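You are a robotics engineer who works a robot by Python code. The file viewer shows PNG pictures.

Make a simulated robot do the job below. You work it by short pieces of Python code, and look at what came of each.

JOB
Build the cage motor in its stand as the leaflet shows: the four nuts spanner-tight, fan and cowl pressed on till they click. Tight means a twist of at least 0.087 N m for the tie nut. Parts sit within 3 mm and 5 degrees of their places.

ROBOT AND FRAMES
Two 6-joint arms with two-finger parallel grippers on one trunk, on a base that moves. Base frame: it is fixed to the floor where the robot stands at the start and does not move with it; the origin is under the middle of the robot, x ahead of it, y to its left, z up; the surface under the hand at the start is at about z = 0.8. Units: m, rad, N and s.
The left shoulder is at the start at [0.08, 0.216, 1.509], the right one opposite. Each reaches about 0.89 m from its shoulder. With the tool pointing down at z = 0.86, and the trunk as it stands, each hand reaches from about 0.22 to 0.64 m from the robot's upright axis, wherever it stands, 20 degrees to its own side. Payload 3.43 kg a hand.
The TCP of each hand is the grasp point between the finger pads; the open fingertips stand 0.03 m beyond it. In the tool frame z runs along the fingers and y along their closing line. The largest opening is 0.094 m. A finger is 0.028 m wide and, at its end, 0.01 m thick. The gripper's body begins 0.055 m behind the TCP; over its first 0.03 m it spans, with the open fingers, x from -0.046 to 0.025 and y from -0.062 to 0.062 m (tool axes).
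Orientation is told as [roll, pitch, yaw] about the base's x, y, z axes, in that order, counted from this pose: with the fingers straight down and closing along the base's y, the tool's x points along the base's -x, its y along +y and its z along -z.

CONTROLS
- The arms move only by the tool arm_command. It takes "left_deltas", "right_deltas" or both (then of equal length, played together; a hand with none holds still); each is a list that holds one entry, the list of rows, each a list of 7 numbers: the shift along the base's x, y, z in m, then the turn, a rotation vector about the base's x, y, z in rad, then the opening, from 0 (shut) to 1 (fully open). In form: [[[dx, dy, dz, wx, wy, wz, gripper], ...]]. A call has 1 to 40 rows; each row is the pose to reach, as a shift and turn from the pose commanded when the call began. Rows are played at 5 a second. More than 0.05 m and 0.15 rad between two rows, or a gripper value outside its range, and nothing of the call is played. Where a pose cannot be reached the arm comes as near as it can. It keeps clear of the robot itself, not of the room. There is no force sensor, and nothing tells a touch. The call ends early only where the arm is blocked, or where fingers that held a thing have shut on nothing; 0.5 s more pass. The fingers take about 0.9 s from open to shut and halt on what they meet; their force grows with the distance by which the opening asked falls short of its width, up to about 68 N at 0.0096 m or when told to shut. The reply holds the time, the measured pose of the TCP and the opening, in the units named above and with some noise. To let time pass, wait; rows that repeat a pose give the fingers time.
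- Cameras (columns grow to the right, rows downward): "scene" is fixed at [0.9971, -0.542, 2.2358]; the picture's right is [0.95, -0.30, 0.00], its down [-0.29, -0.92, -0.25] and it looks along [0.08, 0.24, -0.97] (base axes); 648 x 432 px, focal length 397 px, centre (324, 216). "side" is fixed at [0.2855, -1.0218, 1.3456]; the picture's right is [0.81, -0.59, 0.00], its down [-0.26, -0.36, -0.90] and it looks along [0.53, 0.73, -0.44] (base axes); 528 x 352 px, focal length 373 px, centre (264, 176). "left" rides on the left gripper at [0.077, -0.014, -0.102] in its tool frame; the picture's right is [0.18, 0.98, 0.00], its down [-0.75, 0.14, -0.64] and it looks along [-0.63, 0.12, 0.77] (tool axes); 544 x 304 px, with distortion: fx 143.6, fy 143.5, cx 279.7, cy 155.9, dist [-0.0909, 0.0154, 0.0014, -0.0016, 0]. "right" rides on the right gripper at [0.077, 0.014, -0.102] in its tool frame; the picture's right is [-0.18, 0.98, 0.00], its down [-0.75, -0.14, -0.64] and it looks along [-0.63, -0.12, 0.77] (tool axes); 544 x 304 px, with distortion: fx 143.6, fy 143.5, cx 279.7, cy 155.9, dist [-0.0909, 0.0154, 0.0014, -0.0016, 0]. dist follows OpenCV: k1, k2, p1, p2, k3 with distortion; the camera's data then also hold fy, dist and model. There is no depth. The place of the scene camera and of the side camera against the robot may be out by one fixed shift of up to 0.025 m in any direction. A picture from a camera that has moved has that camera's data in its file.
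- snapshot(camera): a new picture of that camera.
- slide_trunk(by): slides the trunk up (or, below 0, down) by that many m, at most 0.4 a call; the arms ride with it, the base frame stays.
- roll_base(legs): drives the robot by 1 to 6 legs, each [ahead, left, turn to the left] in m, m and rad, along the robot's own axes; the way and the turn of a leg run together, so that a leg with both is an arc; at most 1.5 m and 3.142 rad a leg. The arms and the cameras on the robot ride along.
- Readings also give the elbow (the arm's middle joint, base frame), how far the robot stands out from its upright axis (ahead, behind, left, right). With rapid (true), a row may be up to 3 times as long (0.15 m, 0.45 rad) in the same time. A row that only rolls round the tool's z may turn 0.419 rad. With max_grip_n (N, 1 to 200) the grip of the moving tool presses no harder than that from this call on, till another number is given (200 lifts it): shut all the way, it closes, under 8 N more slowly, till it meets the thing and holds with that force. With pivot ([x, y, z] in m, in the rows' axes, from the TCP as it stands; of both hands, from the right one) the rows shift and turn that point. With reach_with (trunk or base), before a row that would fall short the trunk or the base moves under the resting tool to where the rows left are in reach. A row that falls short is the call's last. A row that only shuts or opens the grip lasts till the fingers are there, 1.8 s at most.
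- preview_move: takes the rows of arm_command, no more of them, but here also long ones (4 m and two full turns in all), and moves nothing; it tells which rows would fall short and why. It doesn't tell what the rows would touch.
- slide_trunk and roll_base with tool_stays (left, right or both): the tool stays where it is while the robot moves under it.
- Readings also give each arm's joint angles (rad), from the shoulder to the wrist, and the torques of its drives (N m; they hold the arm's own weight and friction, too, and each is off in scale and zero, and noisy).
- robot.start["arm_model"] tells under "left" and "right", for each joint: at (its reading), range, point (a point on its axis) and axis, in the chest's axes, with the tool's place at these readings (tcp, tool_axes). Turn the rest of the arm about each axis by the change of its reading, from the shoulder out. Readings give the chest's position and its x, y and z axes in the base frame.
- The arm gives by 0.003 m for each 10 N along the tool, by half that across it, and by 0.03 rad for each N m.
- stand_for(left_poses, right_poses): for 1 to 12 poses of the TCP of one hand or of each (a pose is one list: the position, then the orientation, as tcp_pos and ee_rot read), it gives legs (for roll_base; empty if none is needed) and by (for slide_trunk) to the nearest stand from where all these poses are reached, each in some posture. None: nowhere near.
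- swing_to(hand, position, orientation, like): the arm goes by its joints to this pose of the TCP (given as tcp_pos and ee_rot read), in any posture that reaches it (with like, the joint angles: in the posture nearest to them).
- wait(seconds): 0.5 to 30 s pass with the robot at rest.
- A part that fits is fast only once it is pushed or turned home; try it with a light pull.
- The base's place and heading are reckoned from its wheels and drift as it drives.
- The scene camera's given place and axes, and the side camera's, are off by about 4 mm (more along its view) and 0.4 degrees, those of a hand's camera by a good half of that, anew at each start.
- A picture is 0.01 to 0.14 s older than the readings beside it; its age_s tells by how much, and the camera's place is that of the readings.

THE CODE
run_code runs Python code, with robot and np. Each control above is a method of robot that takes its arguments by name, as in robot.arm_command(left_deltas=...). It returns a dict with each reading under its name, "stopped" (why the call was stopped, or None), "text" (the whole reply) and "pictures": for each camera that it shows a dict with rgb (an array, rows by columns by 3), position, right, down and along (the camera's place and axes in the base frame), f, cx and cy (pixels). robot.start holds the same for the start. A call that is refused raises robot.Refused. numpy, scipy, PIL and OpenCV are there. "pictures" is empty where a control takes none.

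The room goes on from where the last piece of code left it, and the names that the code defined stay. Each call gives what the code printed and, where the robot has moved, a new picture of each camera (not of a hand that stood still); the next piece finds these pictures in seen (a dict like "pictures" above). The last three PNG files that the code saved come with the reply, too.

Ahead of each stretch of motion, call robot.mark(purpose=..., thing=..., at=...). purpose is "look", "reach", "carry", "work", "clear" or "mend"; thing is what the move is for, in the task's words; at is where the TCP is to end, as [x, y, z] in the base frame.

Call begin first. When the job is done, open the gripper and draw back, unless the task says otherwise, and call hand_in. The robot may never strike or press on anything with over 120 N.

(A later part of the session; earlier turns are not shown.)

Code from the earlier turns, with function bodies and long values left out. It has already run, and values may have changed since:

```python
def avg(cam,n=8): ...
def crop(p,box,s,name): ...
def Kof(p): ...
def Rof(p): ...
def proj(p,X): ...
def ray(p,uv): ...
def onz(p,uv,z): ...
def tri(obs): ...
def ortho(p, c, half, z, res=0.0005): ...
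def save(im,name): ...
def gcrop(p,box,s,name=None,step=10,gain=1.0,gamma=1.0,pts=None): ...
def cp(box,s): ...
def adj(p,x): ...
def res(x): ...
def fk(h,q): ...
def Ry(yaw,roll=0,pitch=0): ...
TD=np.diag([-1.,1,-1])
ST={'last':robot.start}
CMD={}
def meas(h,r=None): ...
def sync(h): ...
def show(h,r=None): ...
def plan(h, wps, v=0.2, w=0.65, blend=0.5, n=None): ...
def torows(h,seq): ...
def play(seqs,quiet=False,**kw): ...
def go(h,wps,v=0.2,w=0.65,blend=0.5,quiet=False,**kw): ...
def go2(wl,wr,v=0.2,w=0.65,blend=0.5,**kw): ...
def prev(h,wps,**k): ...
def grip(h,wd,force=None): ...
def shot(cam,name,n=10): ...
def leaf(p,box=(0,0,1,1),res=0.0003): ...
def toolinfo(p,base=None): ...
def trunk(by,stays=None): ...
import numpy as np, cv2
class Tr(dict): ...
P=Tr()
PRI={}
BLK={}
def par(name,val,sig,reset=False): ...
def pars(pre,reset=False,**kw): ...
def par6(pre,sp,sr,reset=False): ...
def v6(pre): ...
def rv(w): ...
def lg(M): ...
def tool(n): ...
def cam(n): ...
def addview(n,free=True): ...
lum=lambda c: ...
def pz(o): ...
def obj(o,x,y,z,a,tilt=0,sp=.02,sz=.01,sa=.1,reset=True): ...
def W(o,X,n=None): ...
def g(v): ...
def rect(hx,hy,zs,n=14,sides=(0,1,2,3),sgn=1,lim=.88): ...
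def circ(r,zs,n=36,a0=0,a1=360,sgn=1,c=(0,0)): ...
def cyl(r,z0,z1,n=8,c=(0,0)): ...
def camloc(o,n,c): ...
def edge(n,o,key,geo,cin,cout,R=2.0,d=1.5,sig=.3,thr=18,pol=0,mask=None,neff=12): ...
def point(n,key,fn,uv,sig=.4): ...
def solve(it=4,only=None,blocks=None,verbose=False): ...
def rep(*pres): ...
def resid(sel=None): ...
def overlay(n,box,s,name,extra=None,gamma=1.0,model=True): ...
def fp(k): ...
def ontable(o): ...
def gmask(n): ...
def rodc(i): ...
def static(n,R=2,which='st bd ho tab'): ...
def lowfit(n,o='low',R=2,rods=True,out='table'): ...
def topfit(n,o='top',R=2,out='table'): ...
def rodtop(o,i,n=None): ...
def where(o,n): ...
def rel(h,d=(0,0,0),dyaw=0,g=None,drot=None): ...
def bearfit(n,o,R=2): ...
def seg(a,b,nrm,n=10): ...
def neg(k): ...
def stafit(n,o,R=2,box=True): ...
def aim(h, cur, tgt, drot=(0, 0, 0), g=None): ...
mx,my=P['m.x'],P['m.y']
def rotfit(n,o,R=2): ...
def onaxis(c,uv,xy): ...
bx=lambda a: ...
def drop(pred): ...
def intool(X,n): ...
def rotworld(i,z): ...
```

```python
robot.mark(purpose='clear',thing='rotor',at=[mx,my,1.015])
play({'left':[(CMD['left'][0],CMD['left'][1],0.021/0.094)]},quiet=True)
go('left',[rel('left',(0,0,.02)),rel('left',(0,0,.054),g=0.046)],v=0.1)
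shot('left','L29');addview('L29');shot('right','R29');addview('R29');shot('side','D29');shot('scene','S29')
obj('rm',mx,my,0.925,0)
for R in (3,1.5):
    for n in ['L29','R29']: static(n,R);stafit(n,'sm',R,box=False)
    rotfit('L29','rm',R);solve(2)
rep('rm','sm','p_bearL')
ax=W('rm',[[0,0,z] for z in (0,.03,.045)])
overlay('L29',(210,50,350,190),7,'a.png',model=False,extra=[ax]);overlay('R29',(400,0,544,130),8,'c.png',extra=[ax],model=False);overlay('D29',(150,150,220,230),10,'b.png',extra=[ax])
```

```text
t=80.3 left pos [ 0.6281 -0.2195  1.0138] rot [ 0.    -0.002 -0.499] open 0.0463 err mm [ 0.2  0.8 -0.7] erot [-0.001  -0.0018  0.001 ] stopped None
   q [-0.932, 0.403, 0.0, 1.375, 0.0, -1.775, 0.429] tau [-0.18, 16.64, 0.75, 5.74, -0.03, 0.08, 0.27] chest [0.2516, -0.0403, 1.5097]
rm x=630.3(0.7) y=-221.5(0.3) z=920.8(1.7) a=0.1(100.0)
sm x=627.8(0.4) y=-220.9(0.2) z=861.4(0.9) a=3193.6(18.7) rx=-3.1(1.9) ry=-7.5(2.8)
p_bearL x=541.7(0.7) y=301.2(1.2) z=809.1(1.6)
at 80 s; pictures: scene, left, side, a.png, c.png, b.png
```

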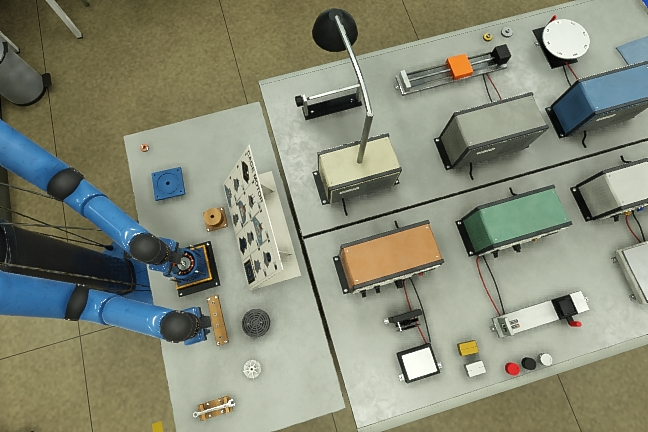

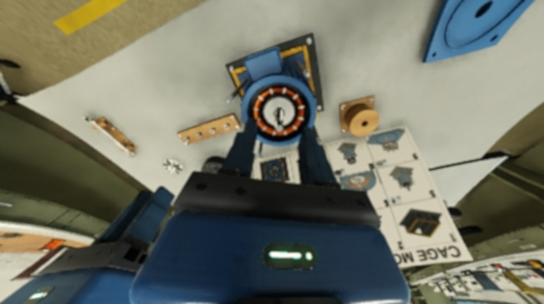

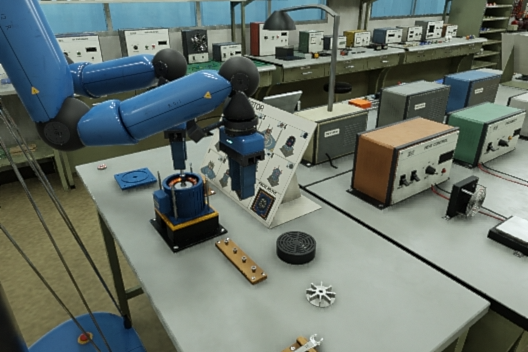

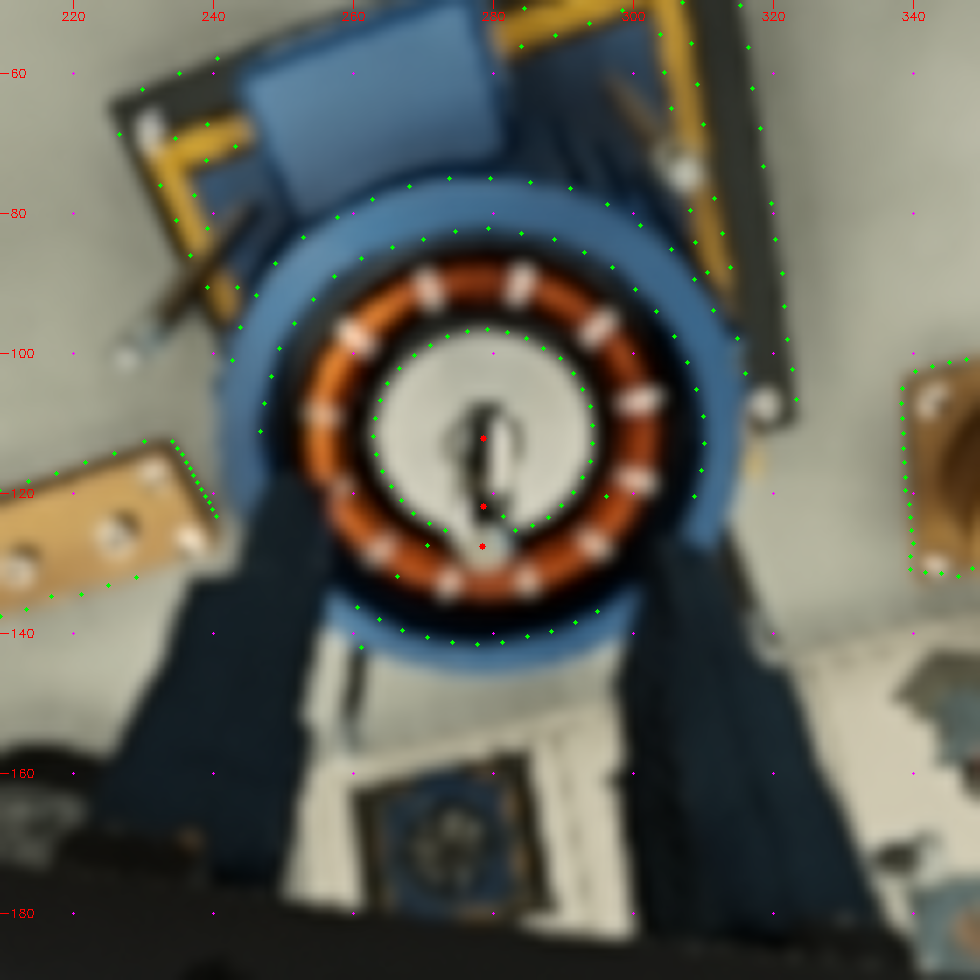

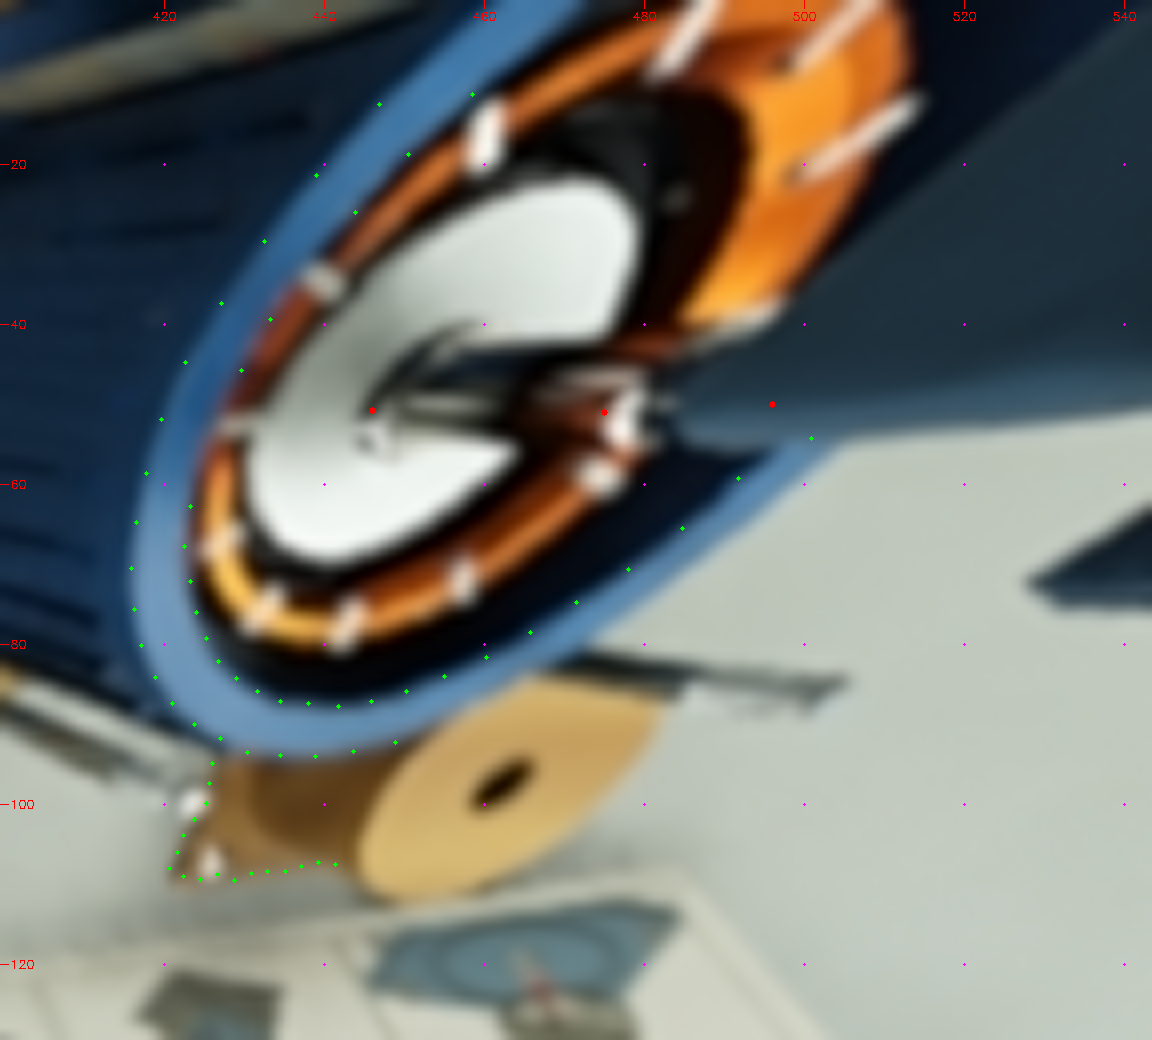

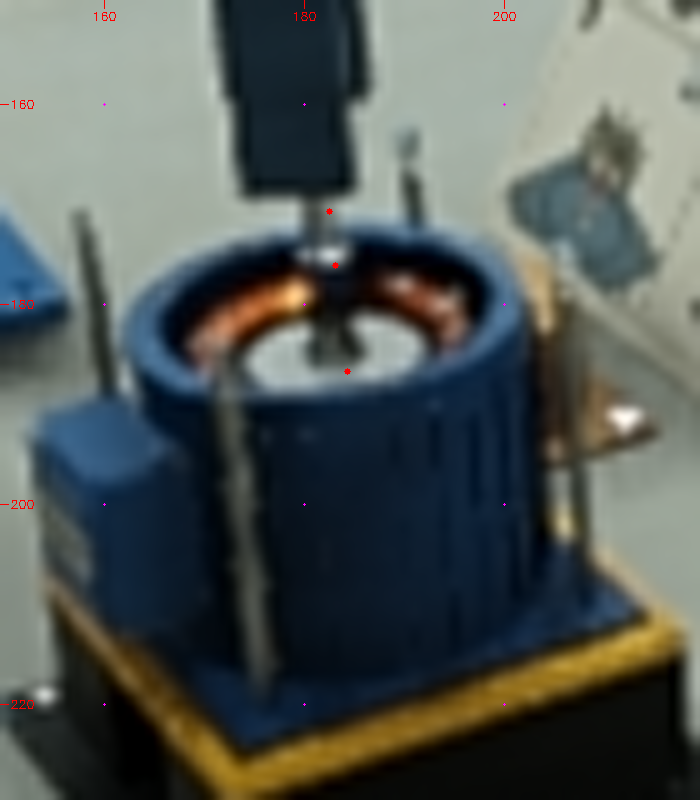

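```python
drop(lambda k:len(k)>1 and (str(k[1]).startswith('@r') or k[1] in('ro','rw26')))
obj('rm',mx,my,0.925,0)
for R in (3,1.5):
    for n in ['L29','R29']: rotfit(n,'rm',R)
    solve(2)
rep('rm','dr')
b=fp('bearL')()
robot.mark(purpose='reach',thing='second bearing',at=[b[0],b[1],0.835])
go('left',[([0.625,-0.10,1.015],-0.4,None),([0.56,0.25,0.92],0.0,None),([b[0]-.001,b[1],0.855],0.0,0.046)],v=0.22)
shot('left','L30');addview('L30')
obj('b2',b[0],b[1],0.8,0);ontable('b2')
for R in (4,2,1.5): static('L30',min(R,3));topfit('L30',R=min(R,3));bearfit('L30','b2',R);solve(2)
rep('b2');print(tool('L30')[0]);overlay('L30',(200,60,360,190),7,'c.png')
```

```text
rm x=628.2(0.3) y=-220.8(0.2) z=925.2(1.1) a=0.8(100.0)
dr r=20.9(0.1) R=24.5(0.1) s=5.6(0.1)
t=83.8 left pos [0.5406 0.3016 0.855 ] rot [ 0.001  0.004 -0.002] open 0.0463 err mm [-0.1  0.5 -0. ] erot [ 0.001  0.004 -0.002] stopped None
   q [0.532, -0.274, 0.0, 1.677, 0.0, -1.405, -0.536] tau [0.47, 2.79, 0.57, 5.72, -0.18, 0.14, 0.17] chest [0.2515, -0.0402, 1.5097]
b2 x=541.7(0.6) y=301.6(0.3) z=800.0(1.1) a=-0.1(100.0)
[0.5411 0.3005 0.8552]
at 84 s; pictures: scene, left, side, c.png
```

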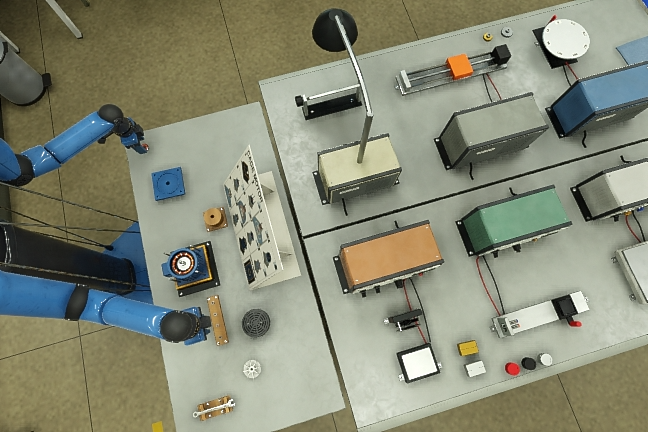

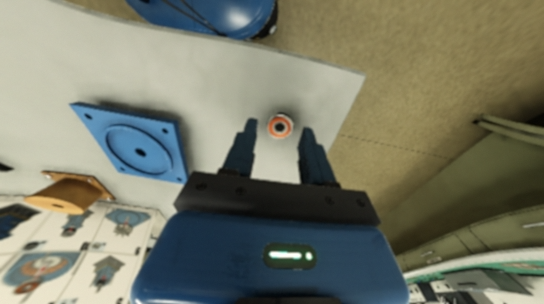

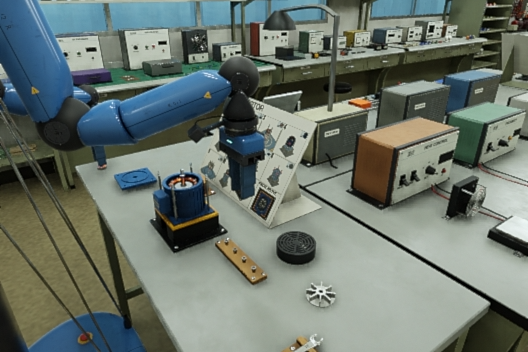

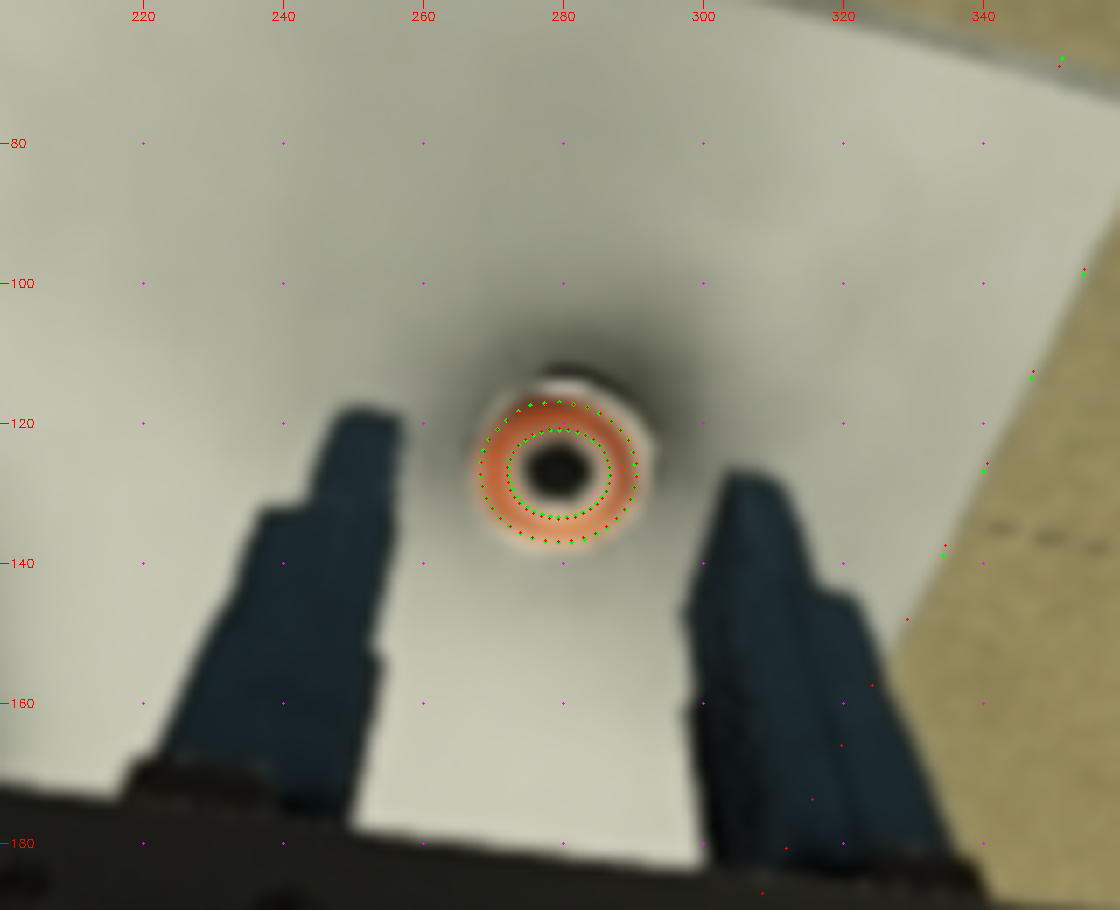

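```python
t=tool('L30')[0];d=np.array([P['b2.x']-t[0],P['b2.y']-t[1],0.834-t[2]])
go('left',[rel('left',d)],v=0.05,quiet=True)
grip('left',0,25)
shot('left','L31');addview('L31')
obj('@b31',0,0,-0.034,0);PRI['@b31.y']=(0,.0002)
BLK[('con','b31z')]=lambda:np.array([(W('@b31',[0,0,0],'L31')[2]-P['T.z'])/.0002])
for R in (3,1.5): static('L31',R);topfit('L31',R=R);bearfit('L31','@b31',R);solve(2)
rep('@b31')
assert 0.029<ST['last']['left_opening']<0.033
robot.mark(purpose='carry',thing='second bearing',at=[mx,my,0.967])
go('left',[rel('left',(0.002,-0.005,.05)),([0.615,-0.06,1.018],-0.017,None),([0.6278,-0.2,1.02],None,None),([0.6280,-0.2205,1.011],None,None)],v=0.2,blend=0.6)
shot('left','L32');addview('L32');shot('right','R32');addview('R32');shot('side','D32')
obj('@b32',0,0,P['@b31.z'],0);PRI['@b32.y']=(0,.0002)
BLK[('con','b32z')]=lambda:np.array([(P['@b32.z']-P['@b31.z'])/.0002])
for R in (3,1.5):
    for n in ['L32','R32']: static(n,R);stafit(n,'sm',R,box=False)
    rotfit('R32','rm',R);bearfit('L32','@b32',R);solve(2)
rep('@b32','rm','m');print(where('@b32','L32'))
ax=W('rm',[[0,0,z] for z in (0,.03,.045)])
overlay('L32',(210,50,350,190),7,'a.png',model=False,extra=[ax]);overlay('R32',(400,0,544,130),8,'c.png',extra=[ax,W('rm',circ(.005,[.045])()[0][0])],model=False);overlay('D32',(150,140,220,220),10,'b.png',extra=[ax])
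```

```text
t=87.5 left pos [0.54   0.3016 0.8339] rot [ 0.002  0.004 -0.002] open 0.0311 err mm [-1.3 -0.6  0.1] erot [ 0.002  0.004 -0.002] stopped None
   q [0.532, -0.253, 0.0, 1.588, -0.003, -1.337, -0.536] tau [-0.22, 3.88, 0.44, 5.2, 0.01, 0.07, 0.23] chest [0.2515, -0.0402, 1.5097]
@b31 x=0.2(0.5) y=-0.1(0.1) z=-33.5(1.1) a=-1.3(100.0)
t=91.6 left pos [ 0.6299 -0.2214  1.011 ] rot [ 0.003 -0.001 -0.015] open 0.0311 err mm [ 1.9 -0.9  0. ] erot [ 0.003 -0.001  0.002] stopped None
   q [-0.932, 0.408, 0.0, 1.354, -0.002, -1.765, 0.911] tau [0.28, 15.69, 0.65, 6.15, 0.0, 0.1, 0.21] chest [0.2517, -0.0405, 1.5097]
@b32 x=0.0(0.5) y=-0.1(0.1) z=-33.4(1.1) a=-0.9(100.0)
rm x=628.1(0.3) y=-220.7(0.2) z=925.2(1.1) a=2.0(100.0)
m x=627.3(0.3) y=-221.0(0.1) z=849.5(1.1) a=-16.5(1.6) rx=-1.9(1.5) ry=-3.3(1.5)
(array([ 0.6286, -0.2215,  0.9773]), array([ 0.0023, -0.0013, -0.0168]))
at 92 s; pictures: scene, left, side, a.png, c.png, b.png
```

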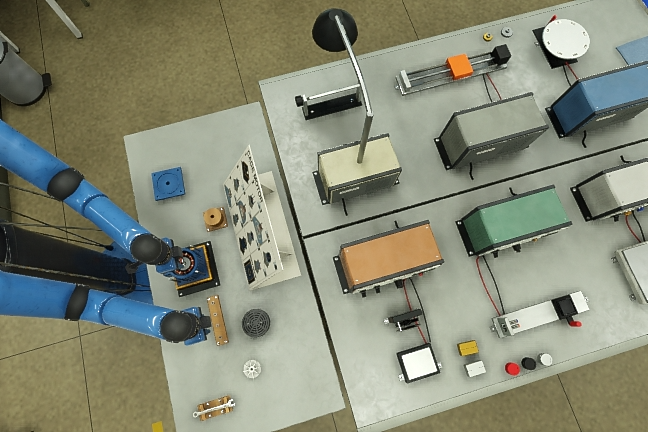

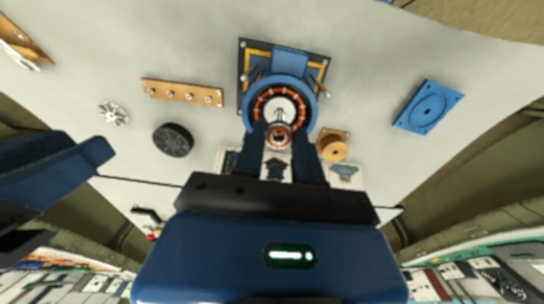

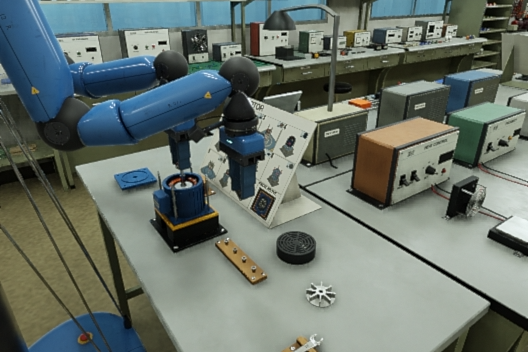

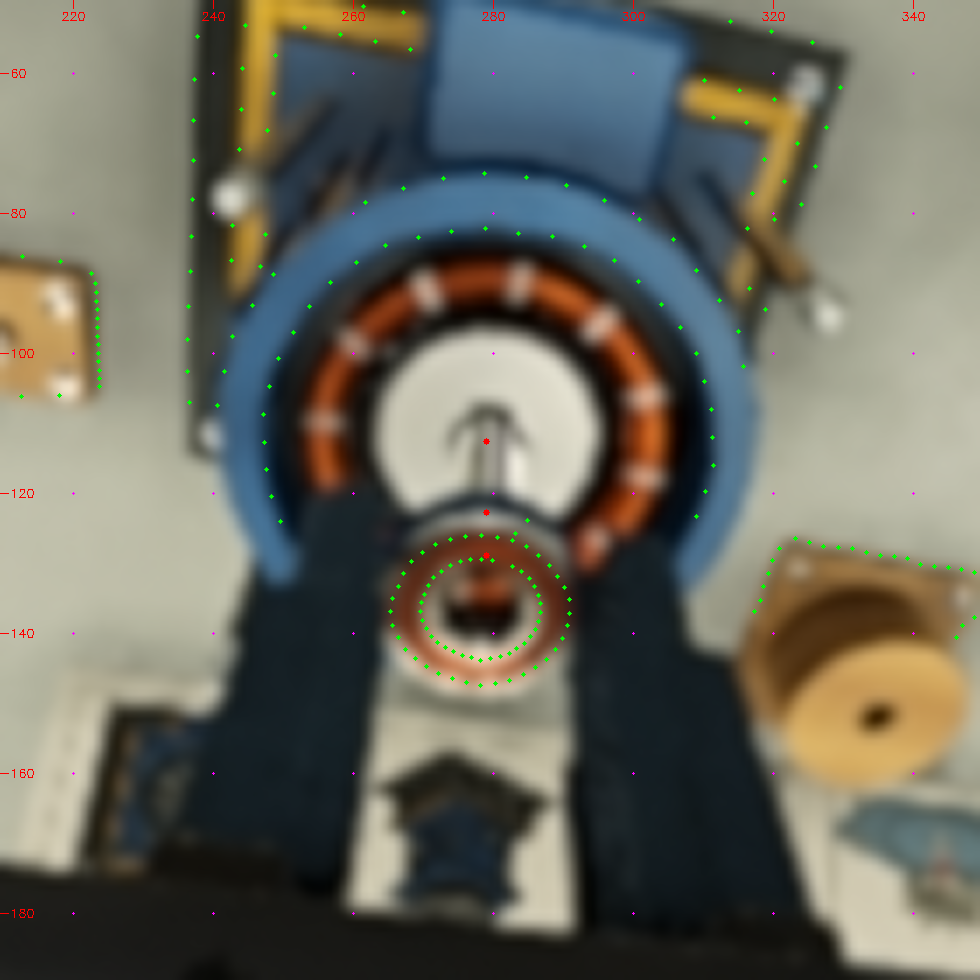

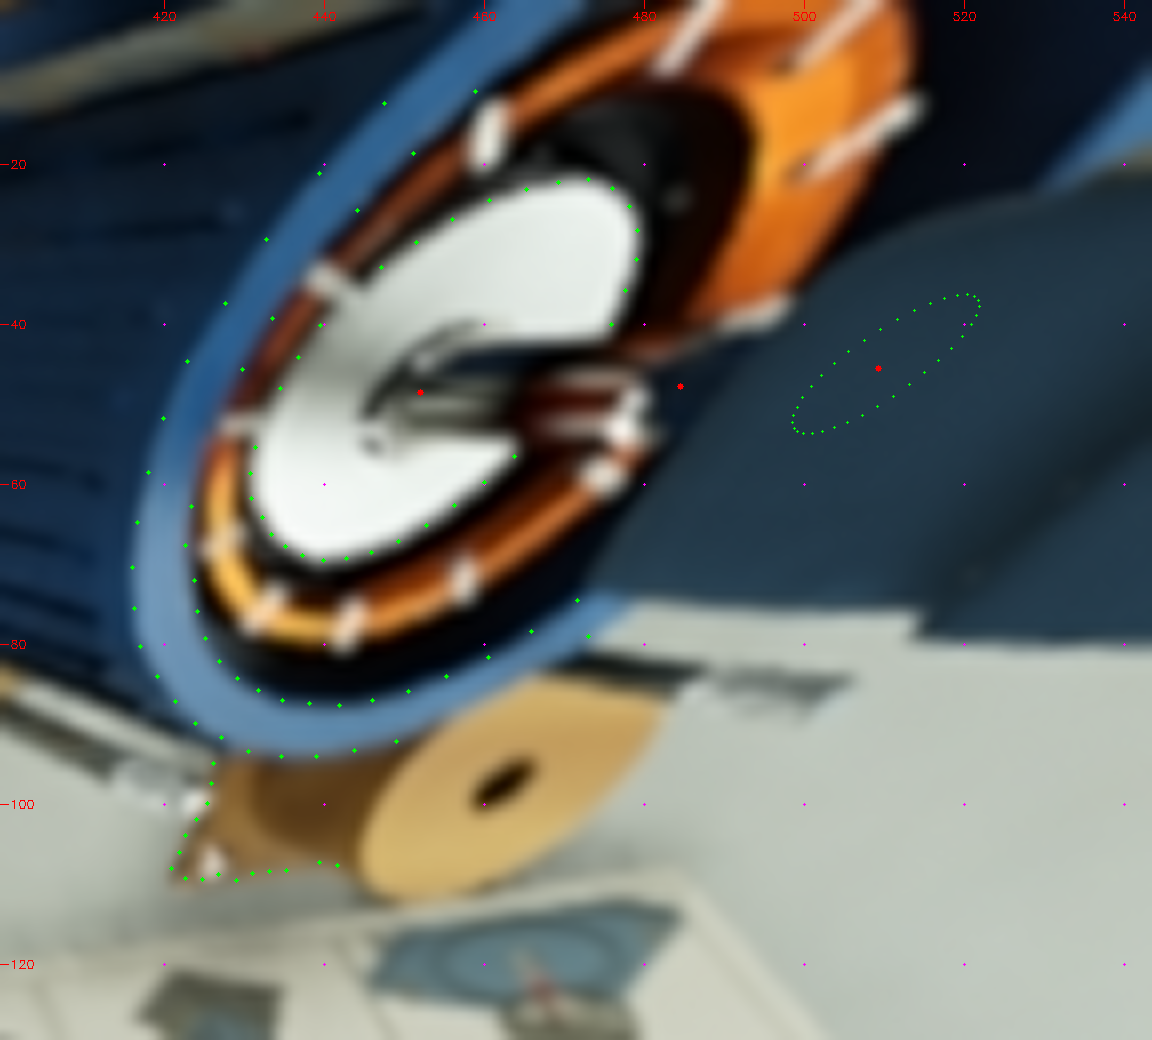

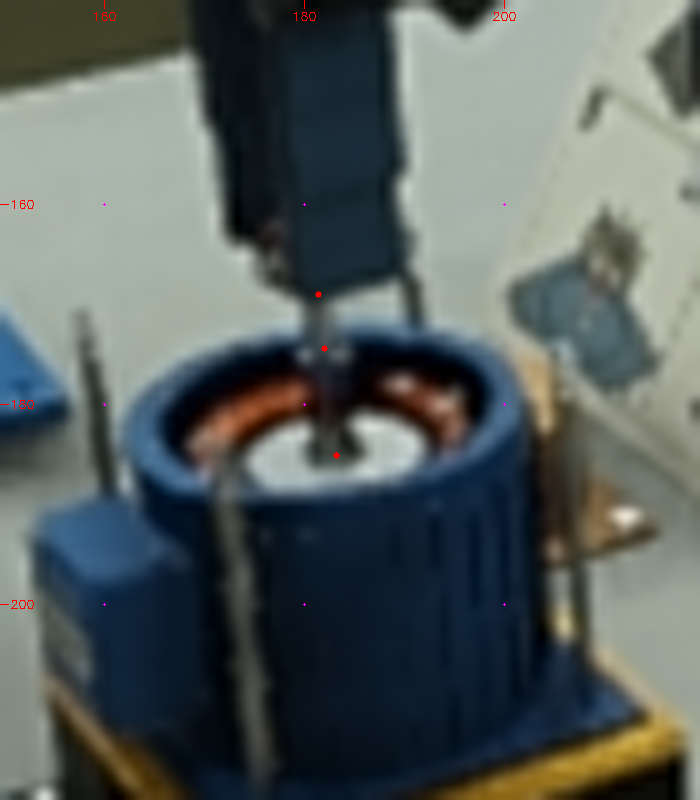

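```python
go('left',[rel('left',(-.0005,.0008,-.005)),rel('left',(-.0005,.0008,-.028))],v=0.02)
def bcheck(i):
    shot('left','L'+i,6);addview('L'+i,False)
    obj('@b'+i,0,0,P['@b31.z'],0);PRI[f'@b{i}.y']=(0,.0003)
    for R in (3,1.5):
        static('L'+i,R);bearfit('L'+i,'@b'+i,R);solve(2,only=lambda a:a.startswith(('v_L'+i,'@b'+i)))
    rep('@b'+i);print(where('@b'+i,'L'+i))
bcheck('33')
if abs(P['@b33.z']-P['@b31.z'])<0.0015 and tool('L33')[0][2]-CMD['left'][0][2]<0.0015:
    go('left',[rel('left',(0,0,-.016))],v=0.02);bcheck('34');n='L34'
else: n='L33'
overlay(n,(210,70,350,190),7,'a.png',model=False)
```

```text
t=93.9 left pos [ 0.6276 -0.2206  0.9818] rot [ 0.001 -0.001 -0.017] open 0.0311 err mm [ 0.1 -0.9 -1.2] erot [ 0.001 -0.001  0.   ] stopped None
   q [-0.932, 0.401, 0.0, 1.278, 0.0, -1.679, 0.911] tau [0.13, 16.23, 0.75, 6.29, -0.17, 0.13, 0.2] chest [0.2515, -0.0403, 1.5097]
@b33 x=-0.3(0.5) y=-0.2(0.1) z=-32.4(0.8) a=0.0(100.0)
(array([ 0.6275, -0.2208,  0.9499]), array([-0.0004, -0.0003, -0.0173]))
t=95.5 left pos [ 0.6277 -0.2211  0.9655] rot [ 0.001 -0.003 -0.017] open 0.0311 err mm [ 0.2 -1.4 -1.5] erot [ 0.0009 -0.003   0.    ] stopped None
   q [-0.932, 0.403, 0.0, 1.227, 0.0, -1.628, 0.913] tau [0.05, 16.33, 0.82, 5.86, -0.02, 0.09, 0.22] chest [0.2517, -0.0403, 1.5097]
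@b34 x=0.0(0.7) y=-0.3(0.1) z=-33.2(1.1) a=-0.3(100.0)
(array([ 0.6275, -0.2211,  0.9332]), array([ 0.0006, -0.0015, -0.0162]))
at 96 s; pictures: scene, left, side, a.png
```

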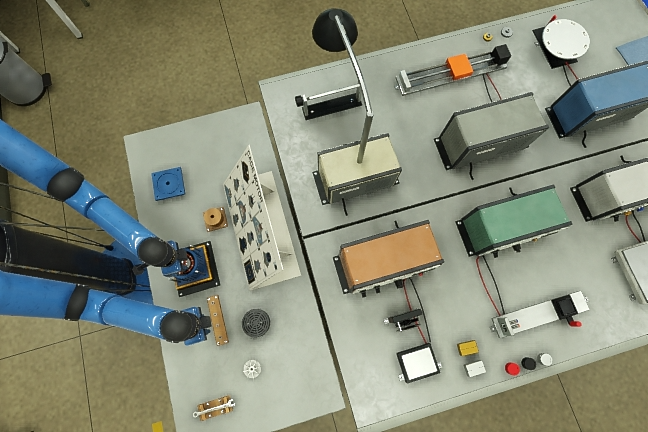

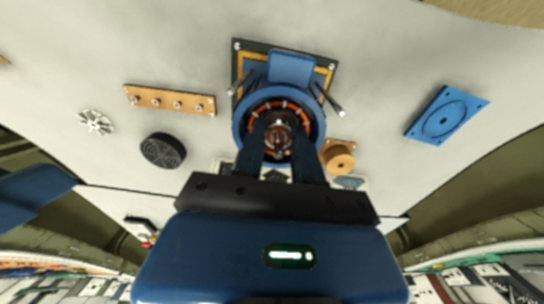

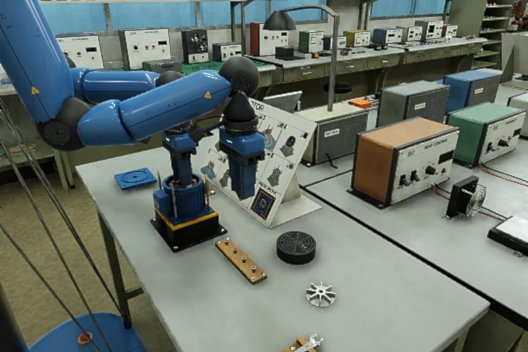

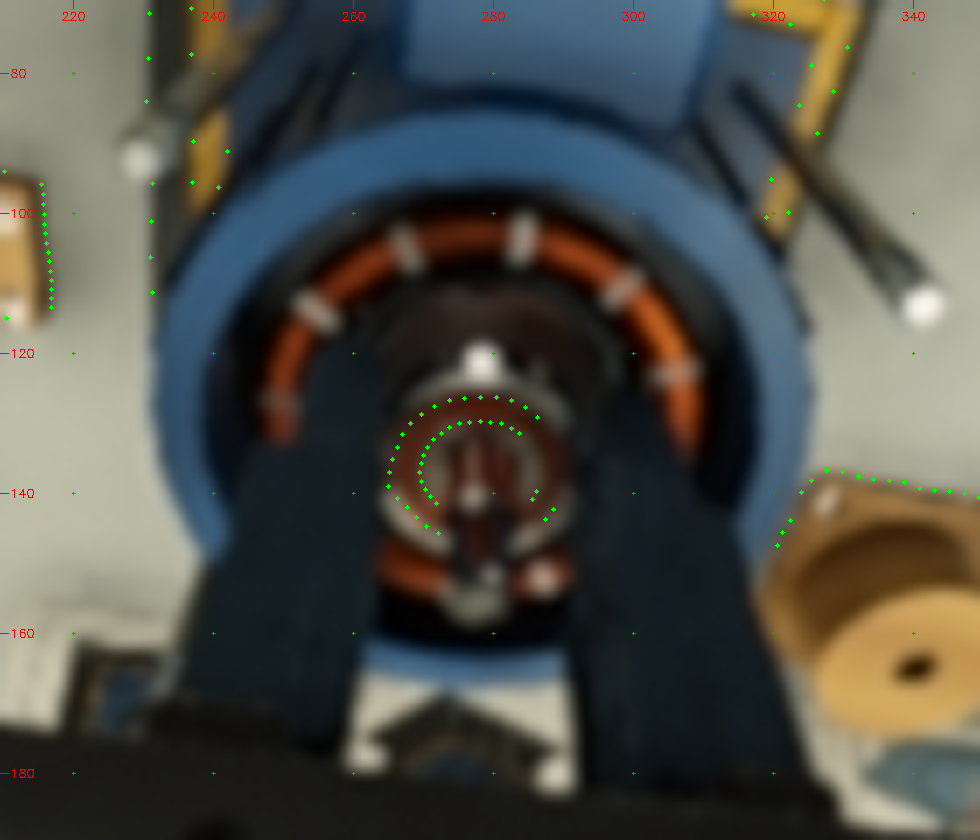

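```python
robot.mark(purpose='clear',thing='second bearing',at=[mx,my,1.014])
play({'left':[(CMD['left'][0],CMD['left'][1],0.040/0.094)]},quiet=True)
go('left',[rel('left',(0,0,.015)),rel('left',(0,0,.047),g=0.07)],v=0.1)
shot('left','L35');addview('L35');shot('right','R35');addview('R35')
obj('b35',mx,my,0.928,0)
for R in (3,1.5):
    for n in ['L35','R35']: static(n,R);stafit(n,'sm',R,box=False);bearfit(n,'b35',R)
    solve(2)
rep('b35','sm','top','dtop')
overlay('L35',(210,50,350,190),7,'a.png',model=False);overlay('R35',(400,0,544,130),7,'c.png',model=False)
overlay('L31',(50,90,210,210),9,'b.png',model=False,extra=[W('top',circ(.044,[z])()[0][0]) for z in (.0196,.0236)])
```

```text
t=97.7 left pos [ 0.6282 -0.2197  1.0135] rot [-0.003 -0.003 -0.017] open 0.0699 err mm [ 0.7 -0.  -0.5] erot [-0.0031 -0.0029 -0.    ] stopped None
   q [-0.932, 0.401, 0.0, 1.375, 0.0, -1.773, 0.911] tau [0.17, 15.25, 0.66, 6.09, -0.02, 0.01, 0.18] chest [0.2516, -0.0403, 1.5097]
b35 x=628.2(0.3) y=-220.8(0.2) z=929.5(1.2) a=-3.2(99.8)
sm x=627.6(0.3) y=-220.7(0.2) z=860.7(1.1) a=3185.1(17.0) rx=-3.0(1.8) ry=-7.1(2.5)
top x=602.6(0.3) y=123.1(0.2) z=800.0(1.1) a=-63.7(2.2)
dtop z0=9.7(0.5) z1=19.0(0.2)
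at 98 s; pictures: scene, left, side, a.png, c.png, b.png
```

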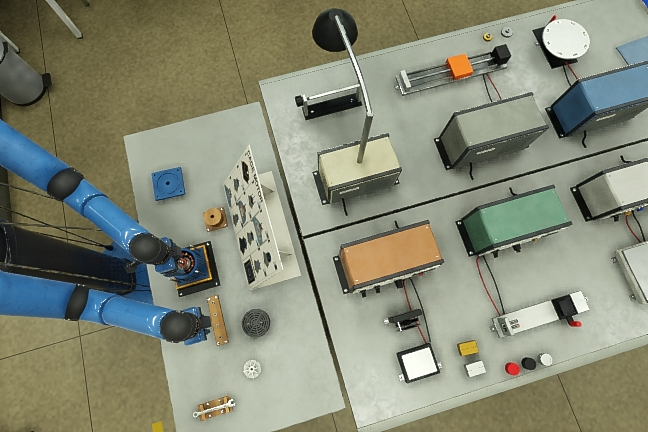

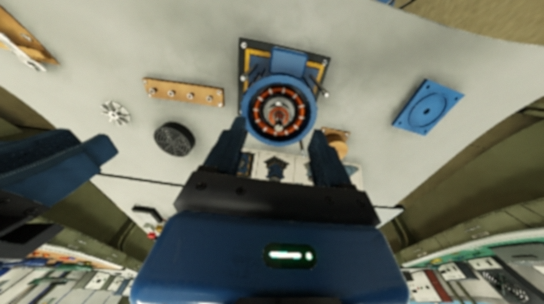

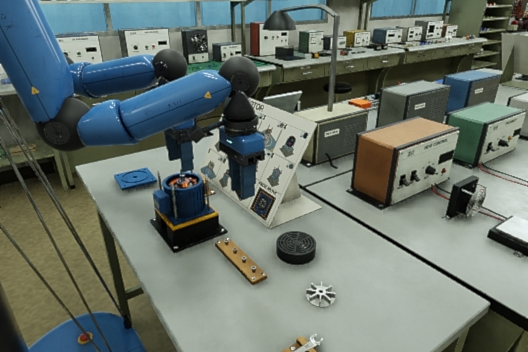

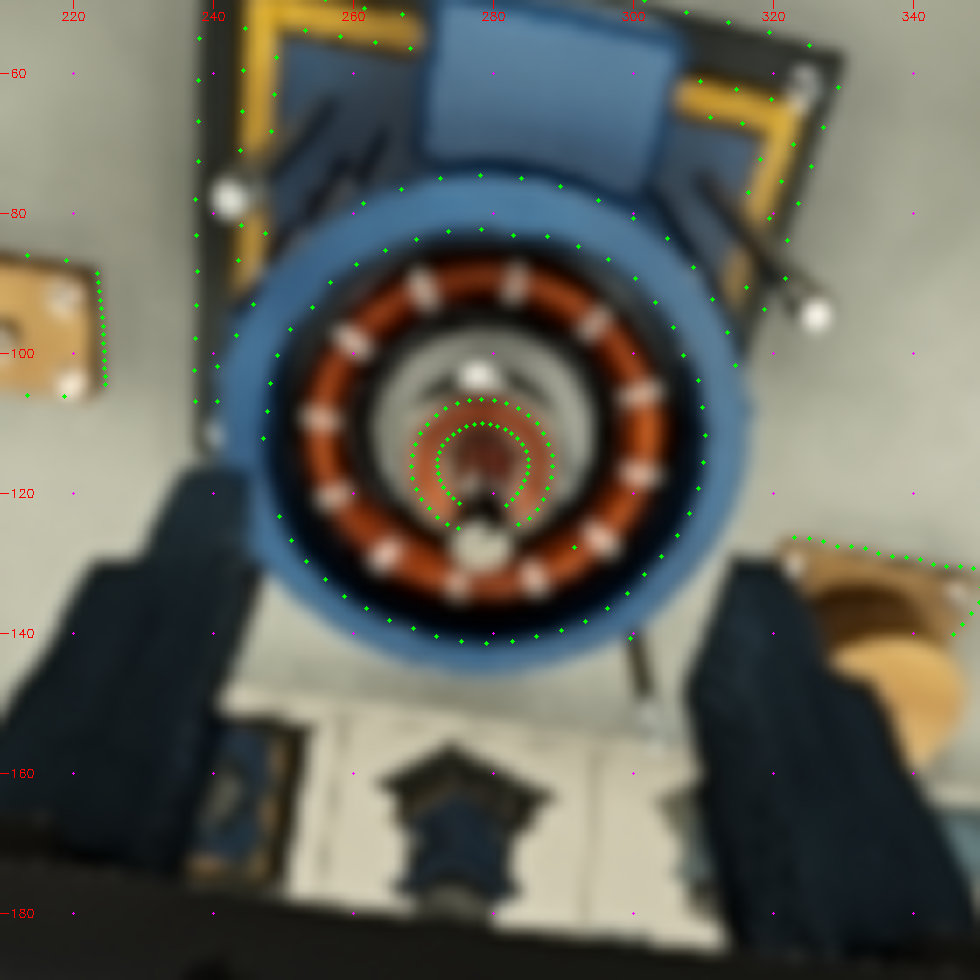

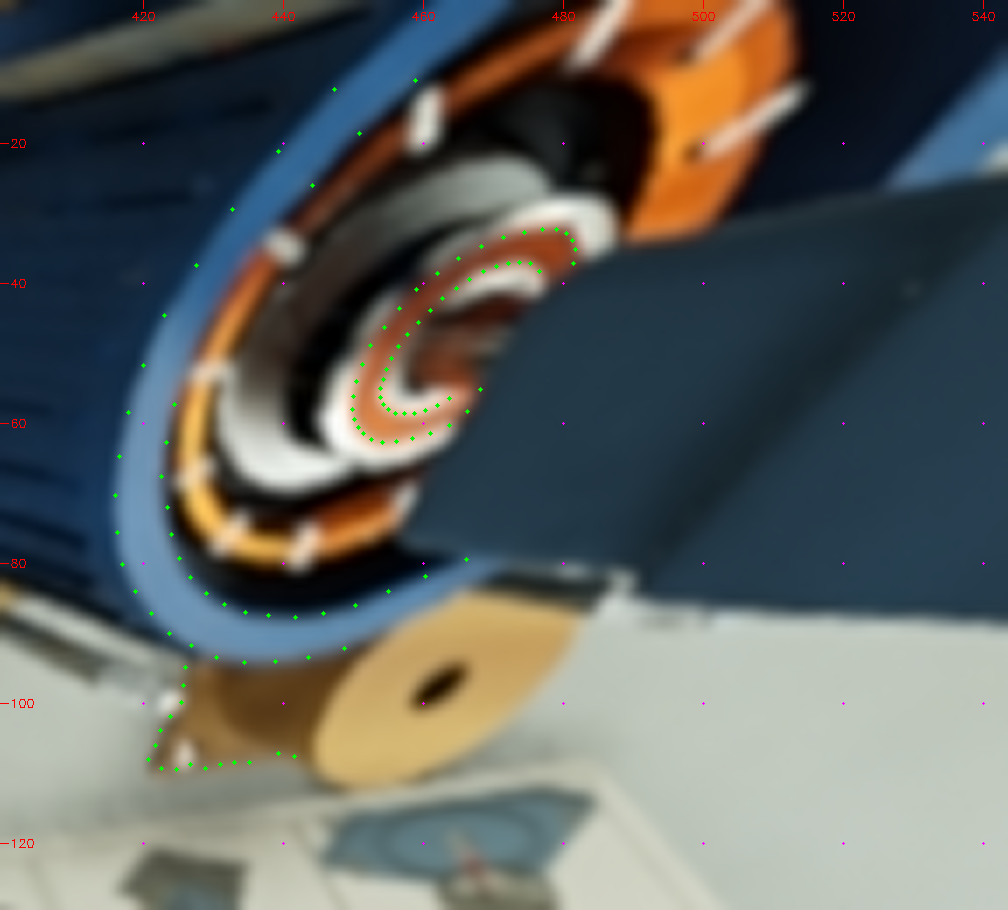

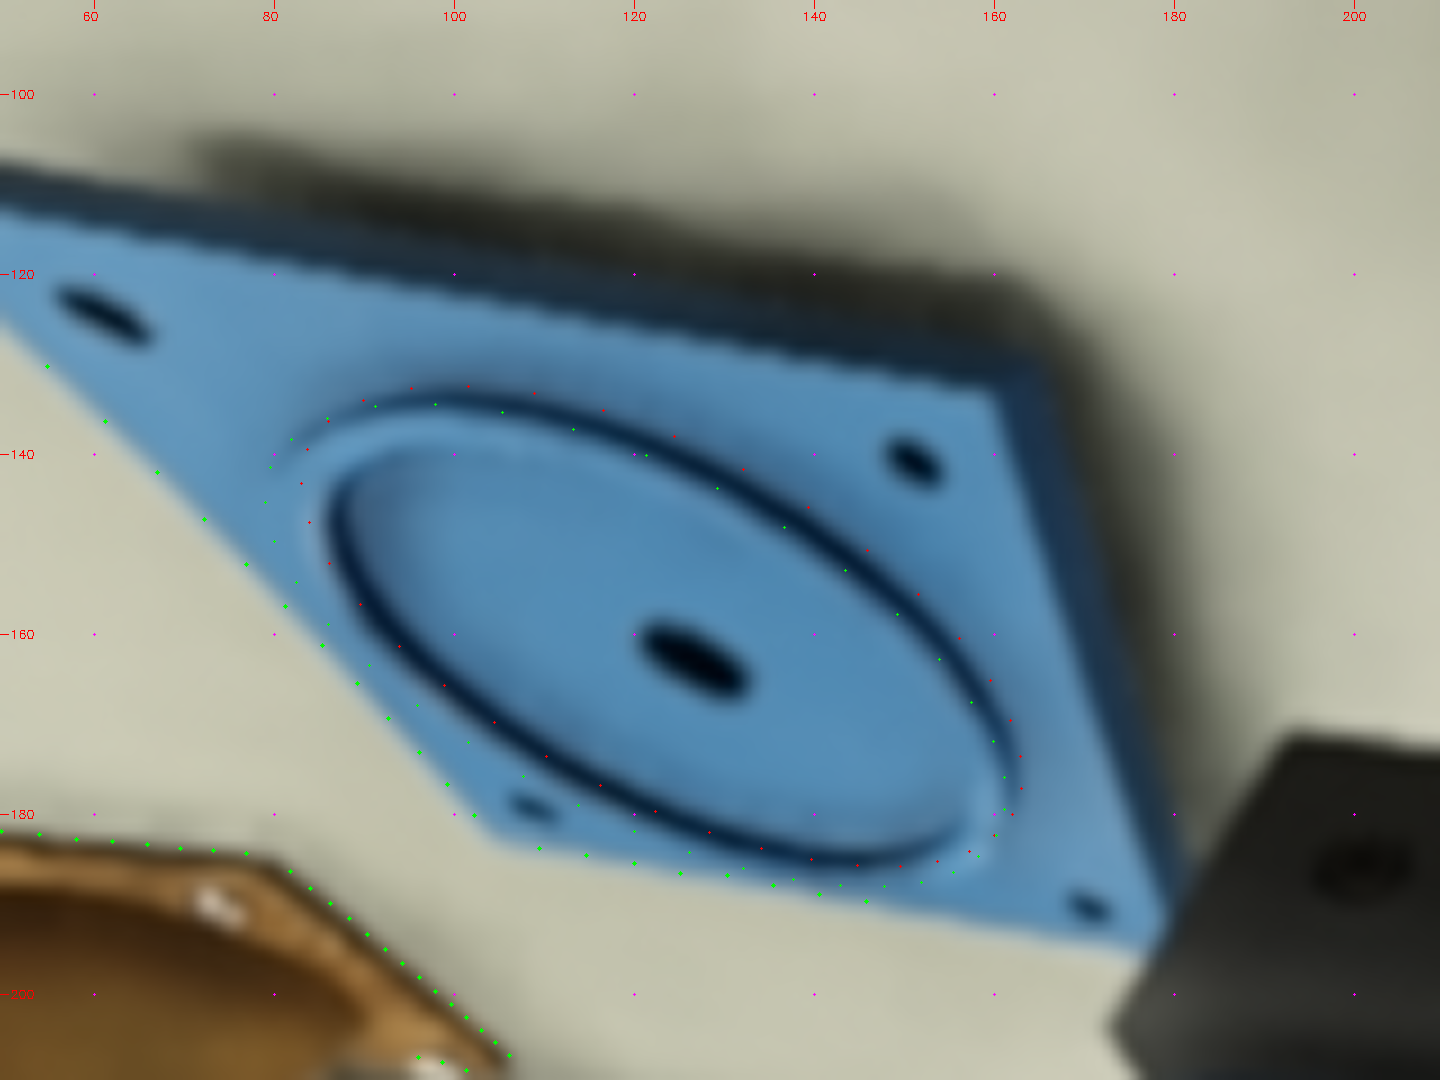

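```python
pars('dtop',hr=(.0034,.001),cr=(.007,.001),ro=(.0437,.002),ri=(.04,.002),rz=(.024,.002))
def topfit2(n,o='top',R=2,out='table',ring=True):
    kw=dict(R=R,mask=gmask(n))
    edge(n,o,'pl',rect('dl.h','dl.h',['dtop.z0','dtop.z1']),'blue',out,**kw)
    for i in range(4): edge(n,o,f'h{i}',circ('dtop.hr',['dtop.z1'],n=12,sgn=-1,c=rodc(i)),'blue','dim',pol=-1,neff=5,**kw)
    edge(n,o,'hc',circ('dtop.cr',['dtop.z1'],n=18,sgn=-1),'blue','dim',pol=-1,neff=8,**kw)
for n in ['L10','L18','L30','L31']: topfit2(n)
for R in (2,1.5):
  for n in ['L30','L31']:
    cc=camloc('top',n,cam(n));az=np.degrees(np.arctan2(cc[1],cc[0]))
    edge(n,'top','r1',circ('dtop.ro',['dtop.z1'],n=14,a0=az-50,a1=az+50),'any','blue',pol=1,R=R,d=1.2)
    edge(n,'top','r2',circ('dtop.ro',['dtop.rz'],n=14,a0=az-50,a1=az+50),'blue','any',pol=-1,R=R,d=1.2)
    edge(n,'top','r3',circ('dtop.ri',['dtop.z1'],n=14,a0=az+130,a1=az+230),'blue','any',pol=-1,R=R,d=1.2)
    edge(n,'top','r4',circ('dtop.ri',['dtop.rz'],n=14,a0=az+130,a1=az+230),'any','blue',pol=1,R=R,d=1.2)
  solve(2)
rep('top','dtop','dl')
x,y,a=P['top.x'],P['top.y'],P['top.a']
robot.mark(purpose='reach',thing='top end shield',at=[x,y,0.85])
go('left',[([0.625,-0.10,1.012],None,0.094),([x,y-.02,0.92],a,None),([x-.0005,y,0.866],a,None)],v=0.2)
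shot('left','L36');addview('L36')
obj('top36',x,y,0.8,a);ontable('top36')
for R in (3,1.5): static('L36',R);topfit2('L36','top36',R);solve(2)
rep('top36');print(tool('L36')[0]);resid(lambda k:k[0]=='L36')
overlay('L36',(190,50,370,190),7,'a.png',model=False,extra=[W('top',circ('dtop.ro',['dtop.rz'])()[0][0])])
```

```text
top x=602.8(0.3) y=123.3(0.2) z=800.0(1.1) a=-64.9(1.1)
dtop z0=9.6(0.5) z1=19.3(0.2) hr=3.8(0.1) cr=7.8(0.1) ro=43.2(0.1) ri=39.3(0.2) rz=24.1(0.2)
dl h=56.0(0.1) t=9.3(0.3) r1=40.7(0.0) r2=36.5(0.0) z1=14.3(0.2) r3=21.6(0.0) r4=16.6(0.1) z2=19.5(0.2) p=43.9(0.0) rz=111.6(0.4) rr=2.8(0.0)
t=100.7 left pos [0.6018 0.1224 0.8645] rot [ 0.002  0.002 -0.064] open 0.0927 err mm [-0.5 -0.9 -1.5] erot [0.0021 0.0019 0.0009] stopped None
   q [-0.199, -0.194, 0.0, 1.639, -0.003, -1.449, 0.133] tau [-0.34, 4.98, 0.31, 6.12, -0.18, 0.04, 0.3] chest [0.2515, -0.0402, 1.5097]
top36 x=602.5(0.4) y=123.2(0.3) z=800.0(1.1) a=-64.9(2.0)
[0.6022 0.1229 0.8647]
L36 pose:12:0.6 st/base:16:0.4 st/yo:4:0.7 st/yi:4:0.6 ho/o:15:0.5 tab/o:13:0.2 top36/pl:30:0.7 top36/h0:12:0.8 top36/h1:12:0.7 top36/h2:12:0.5 top36/h3:12:0.5 top36/hc:18:0.5
at 101 s; pictures: scene, left, side, a.png
```

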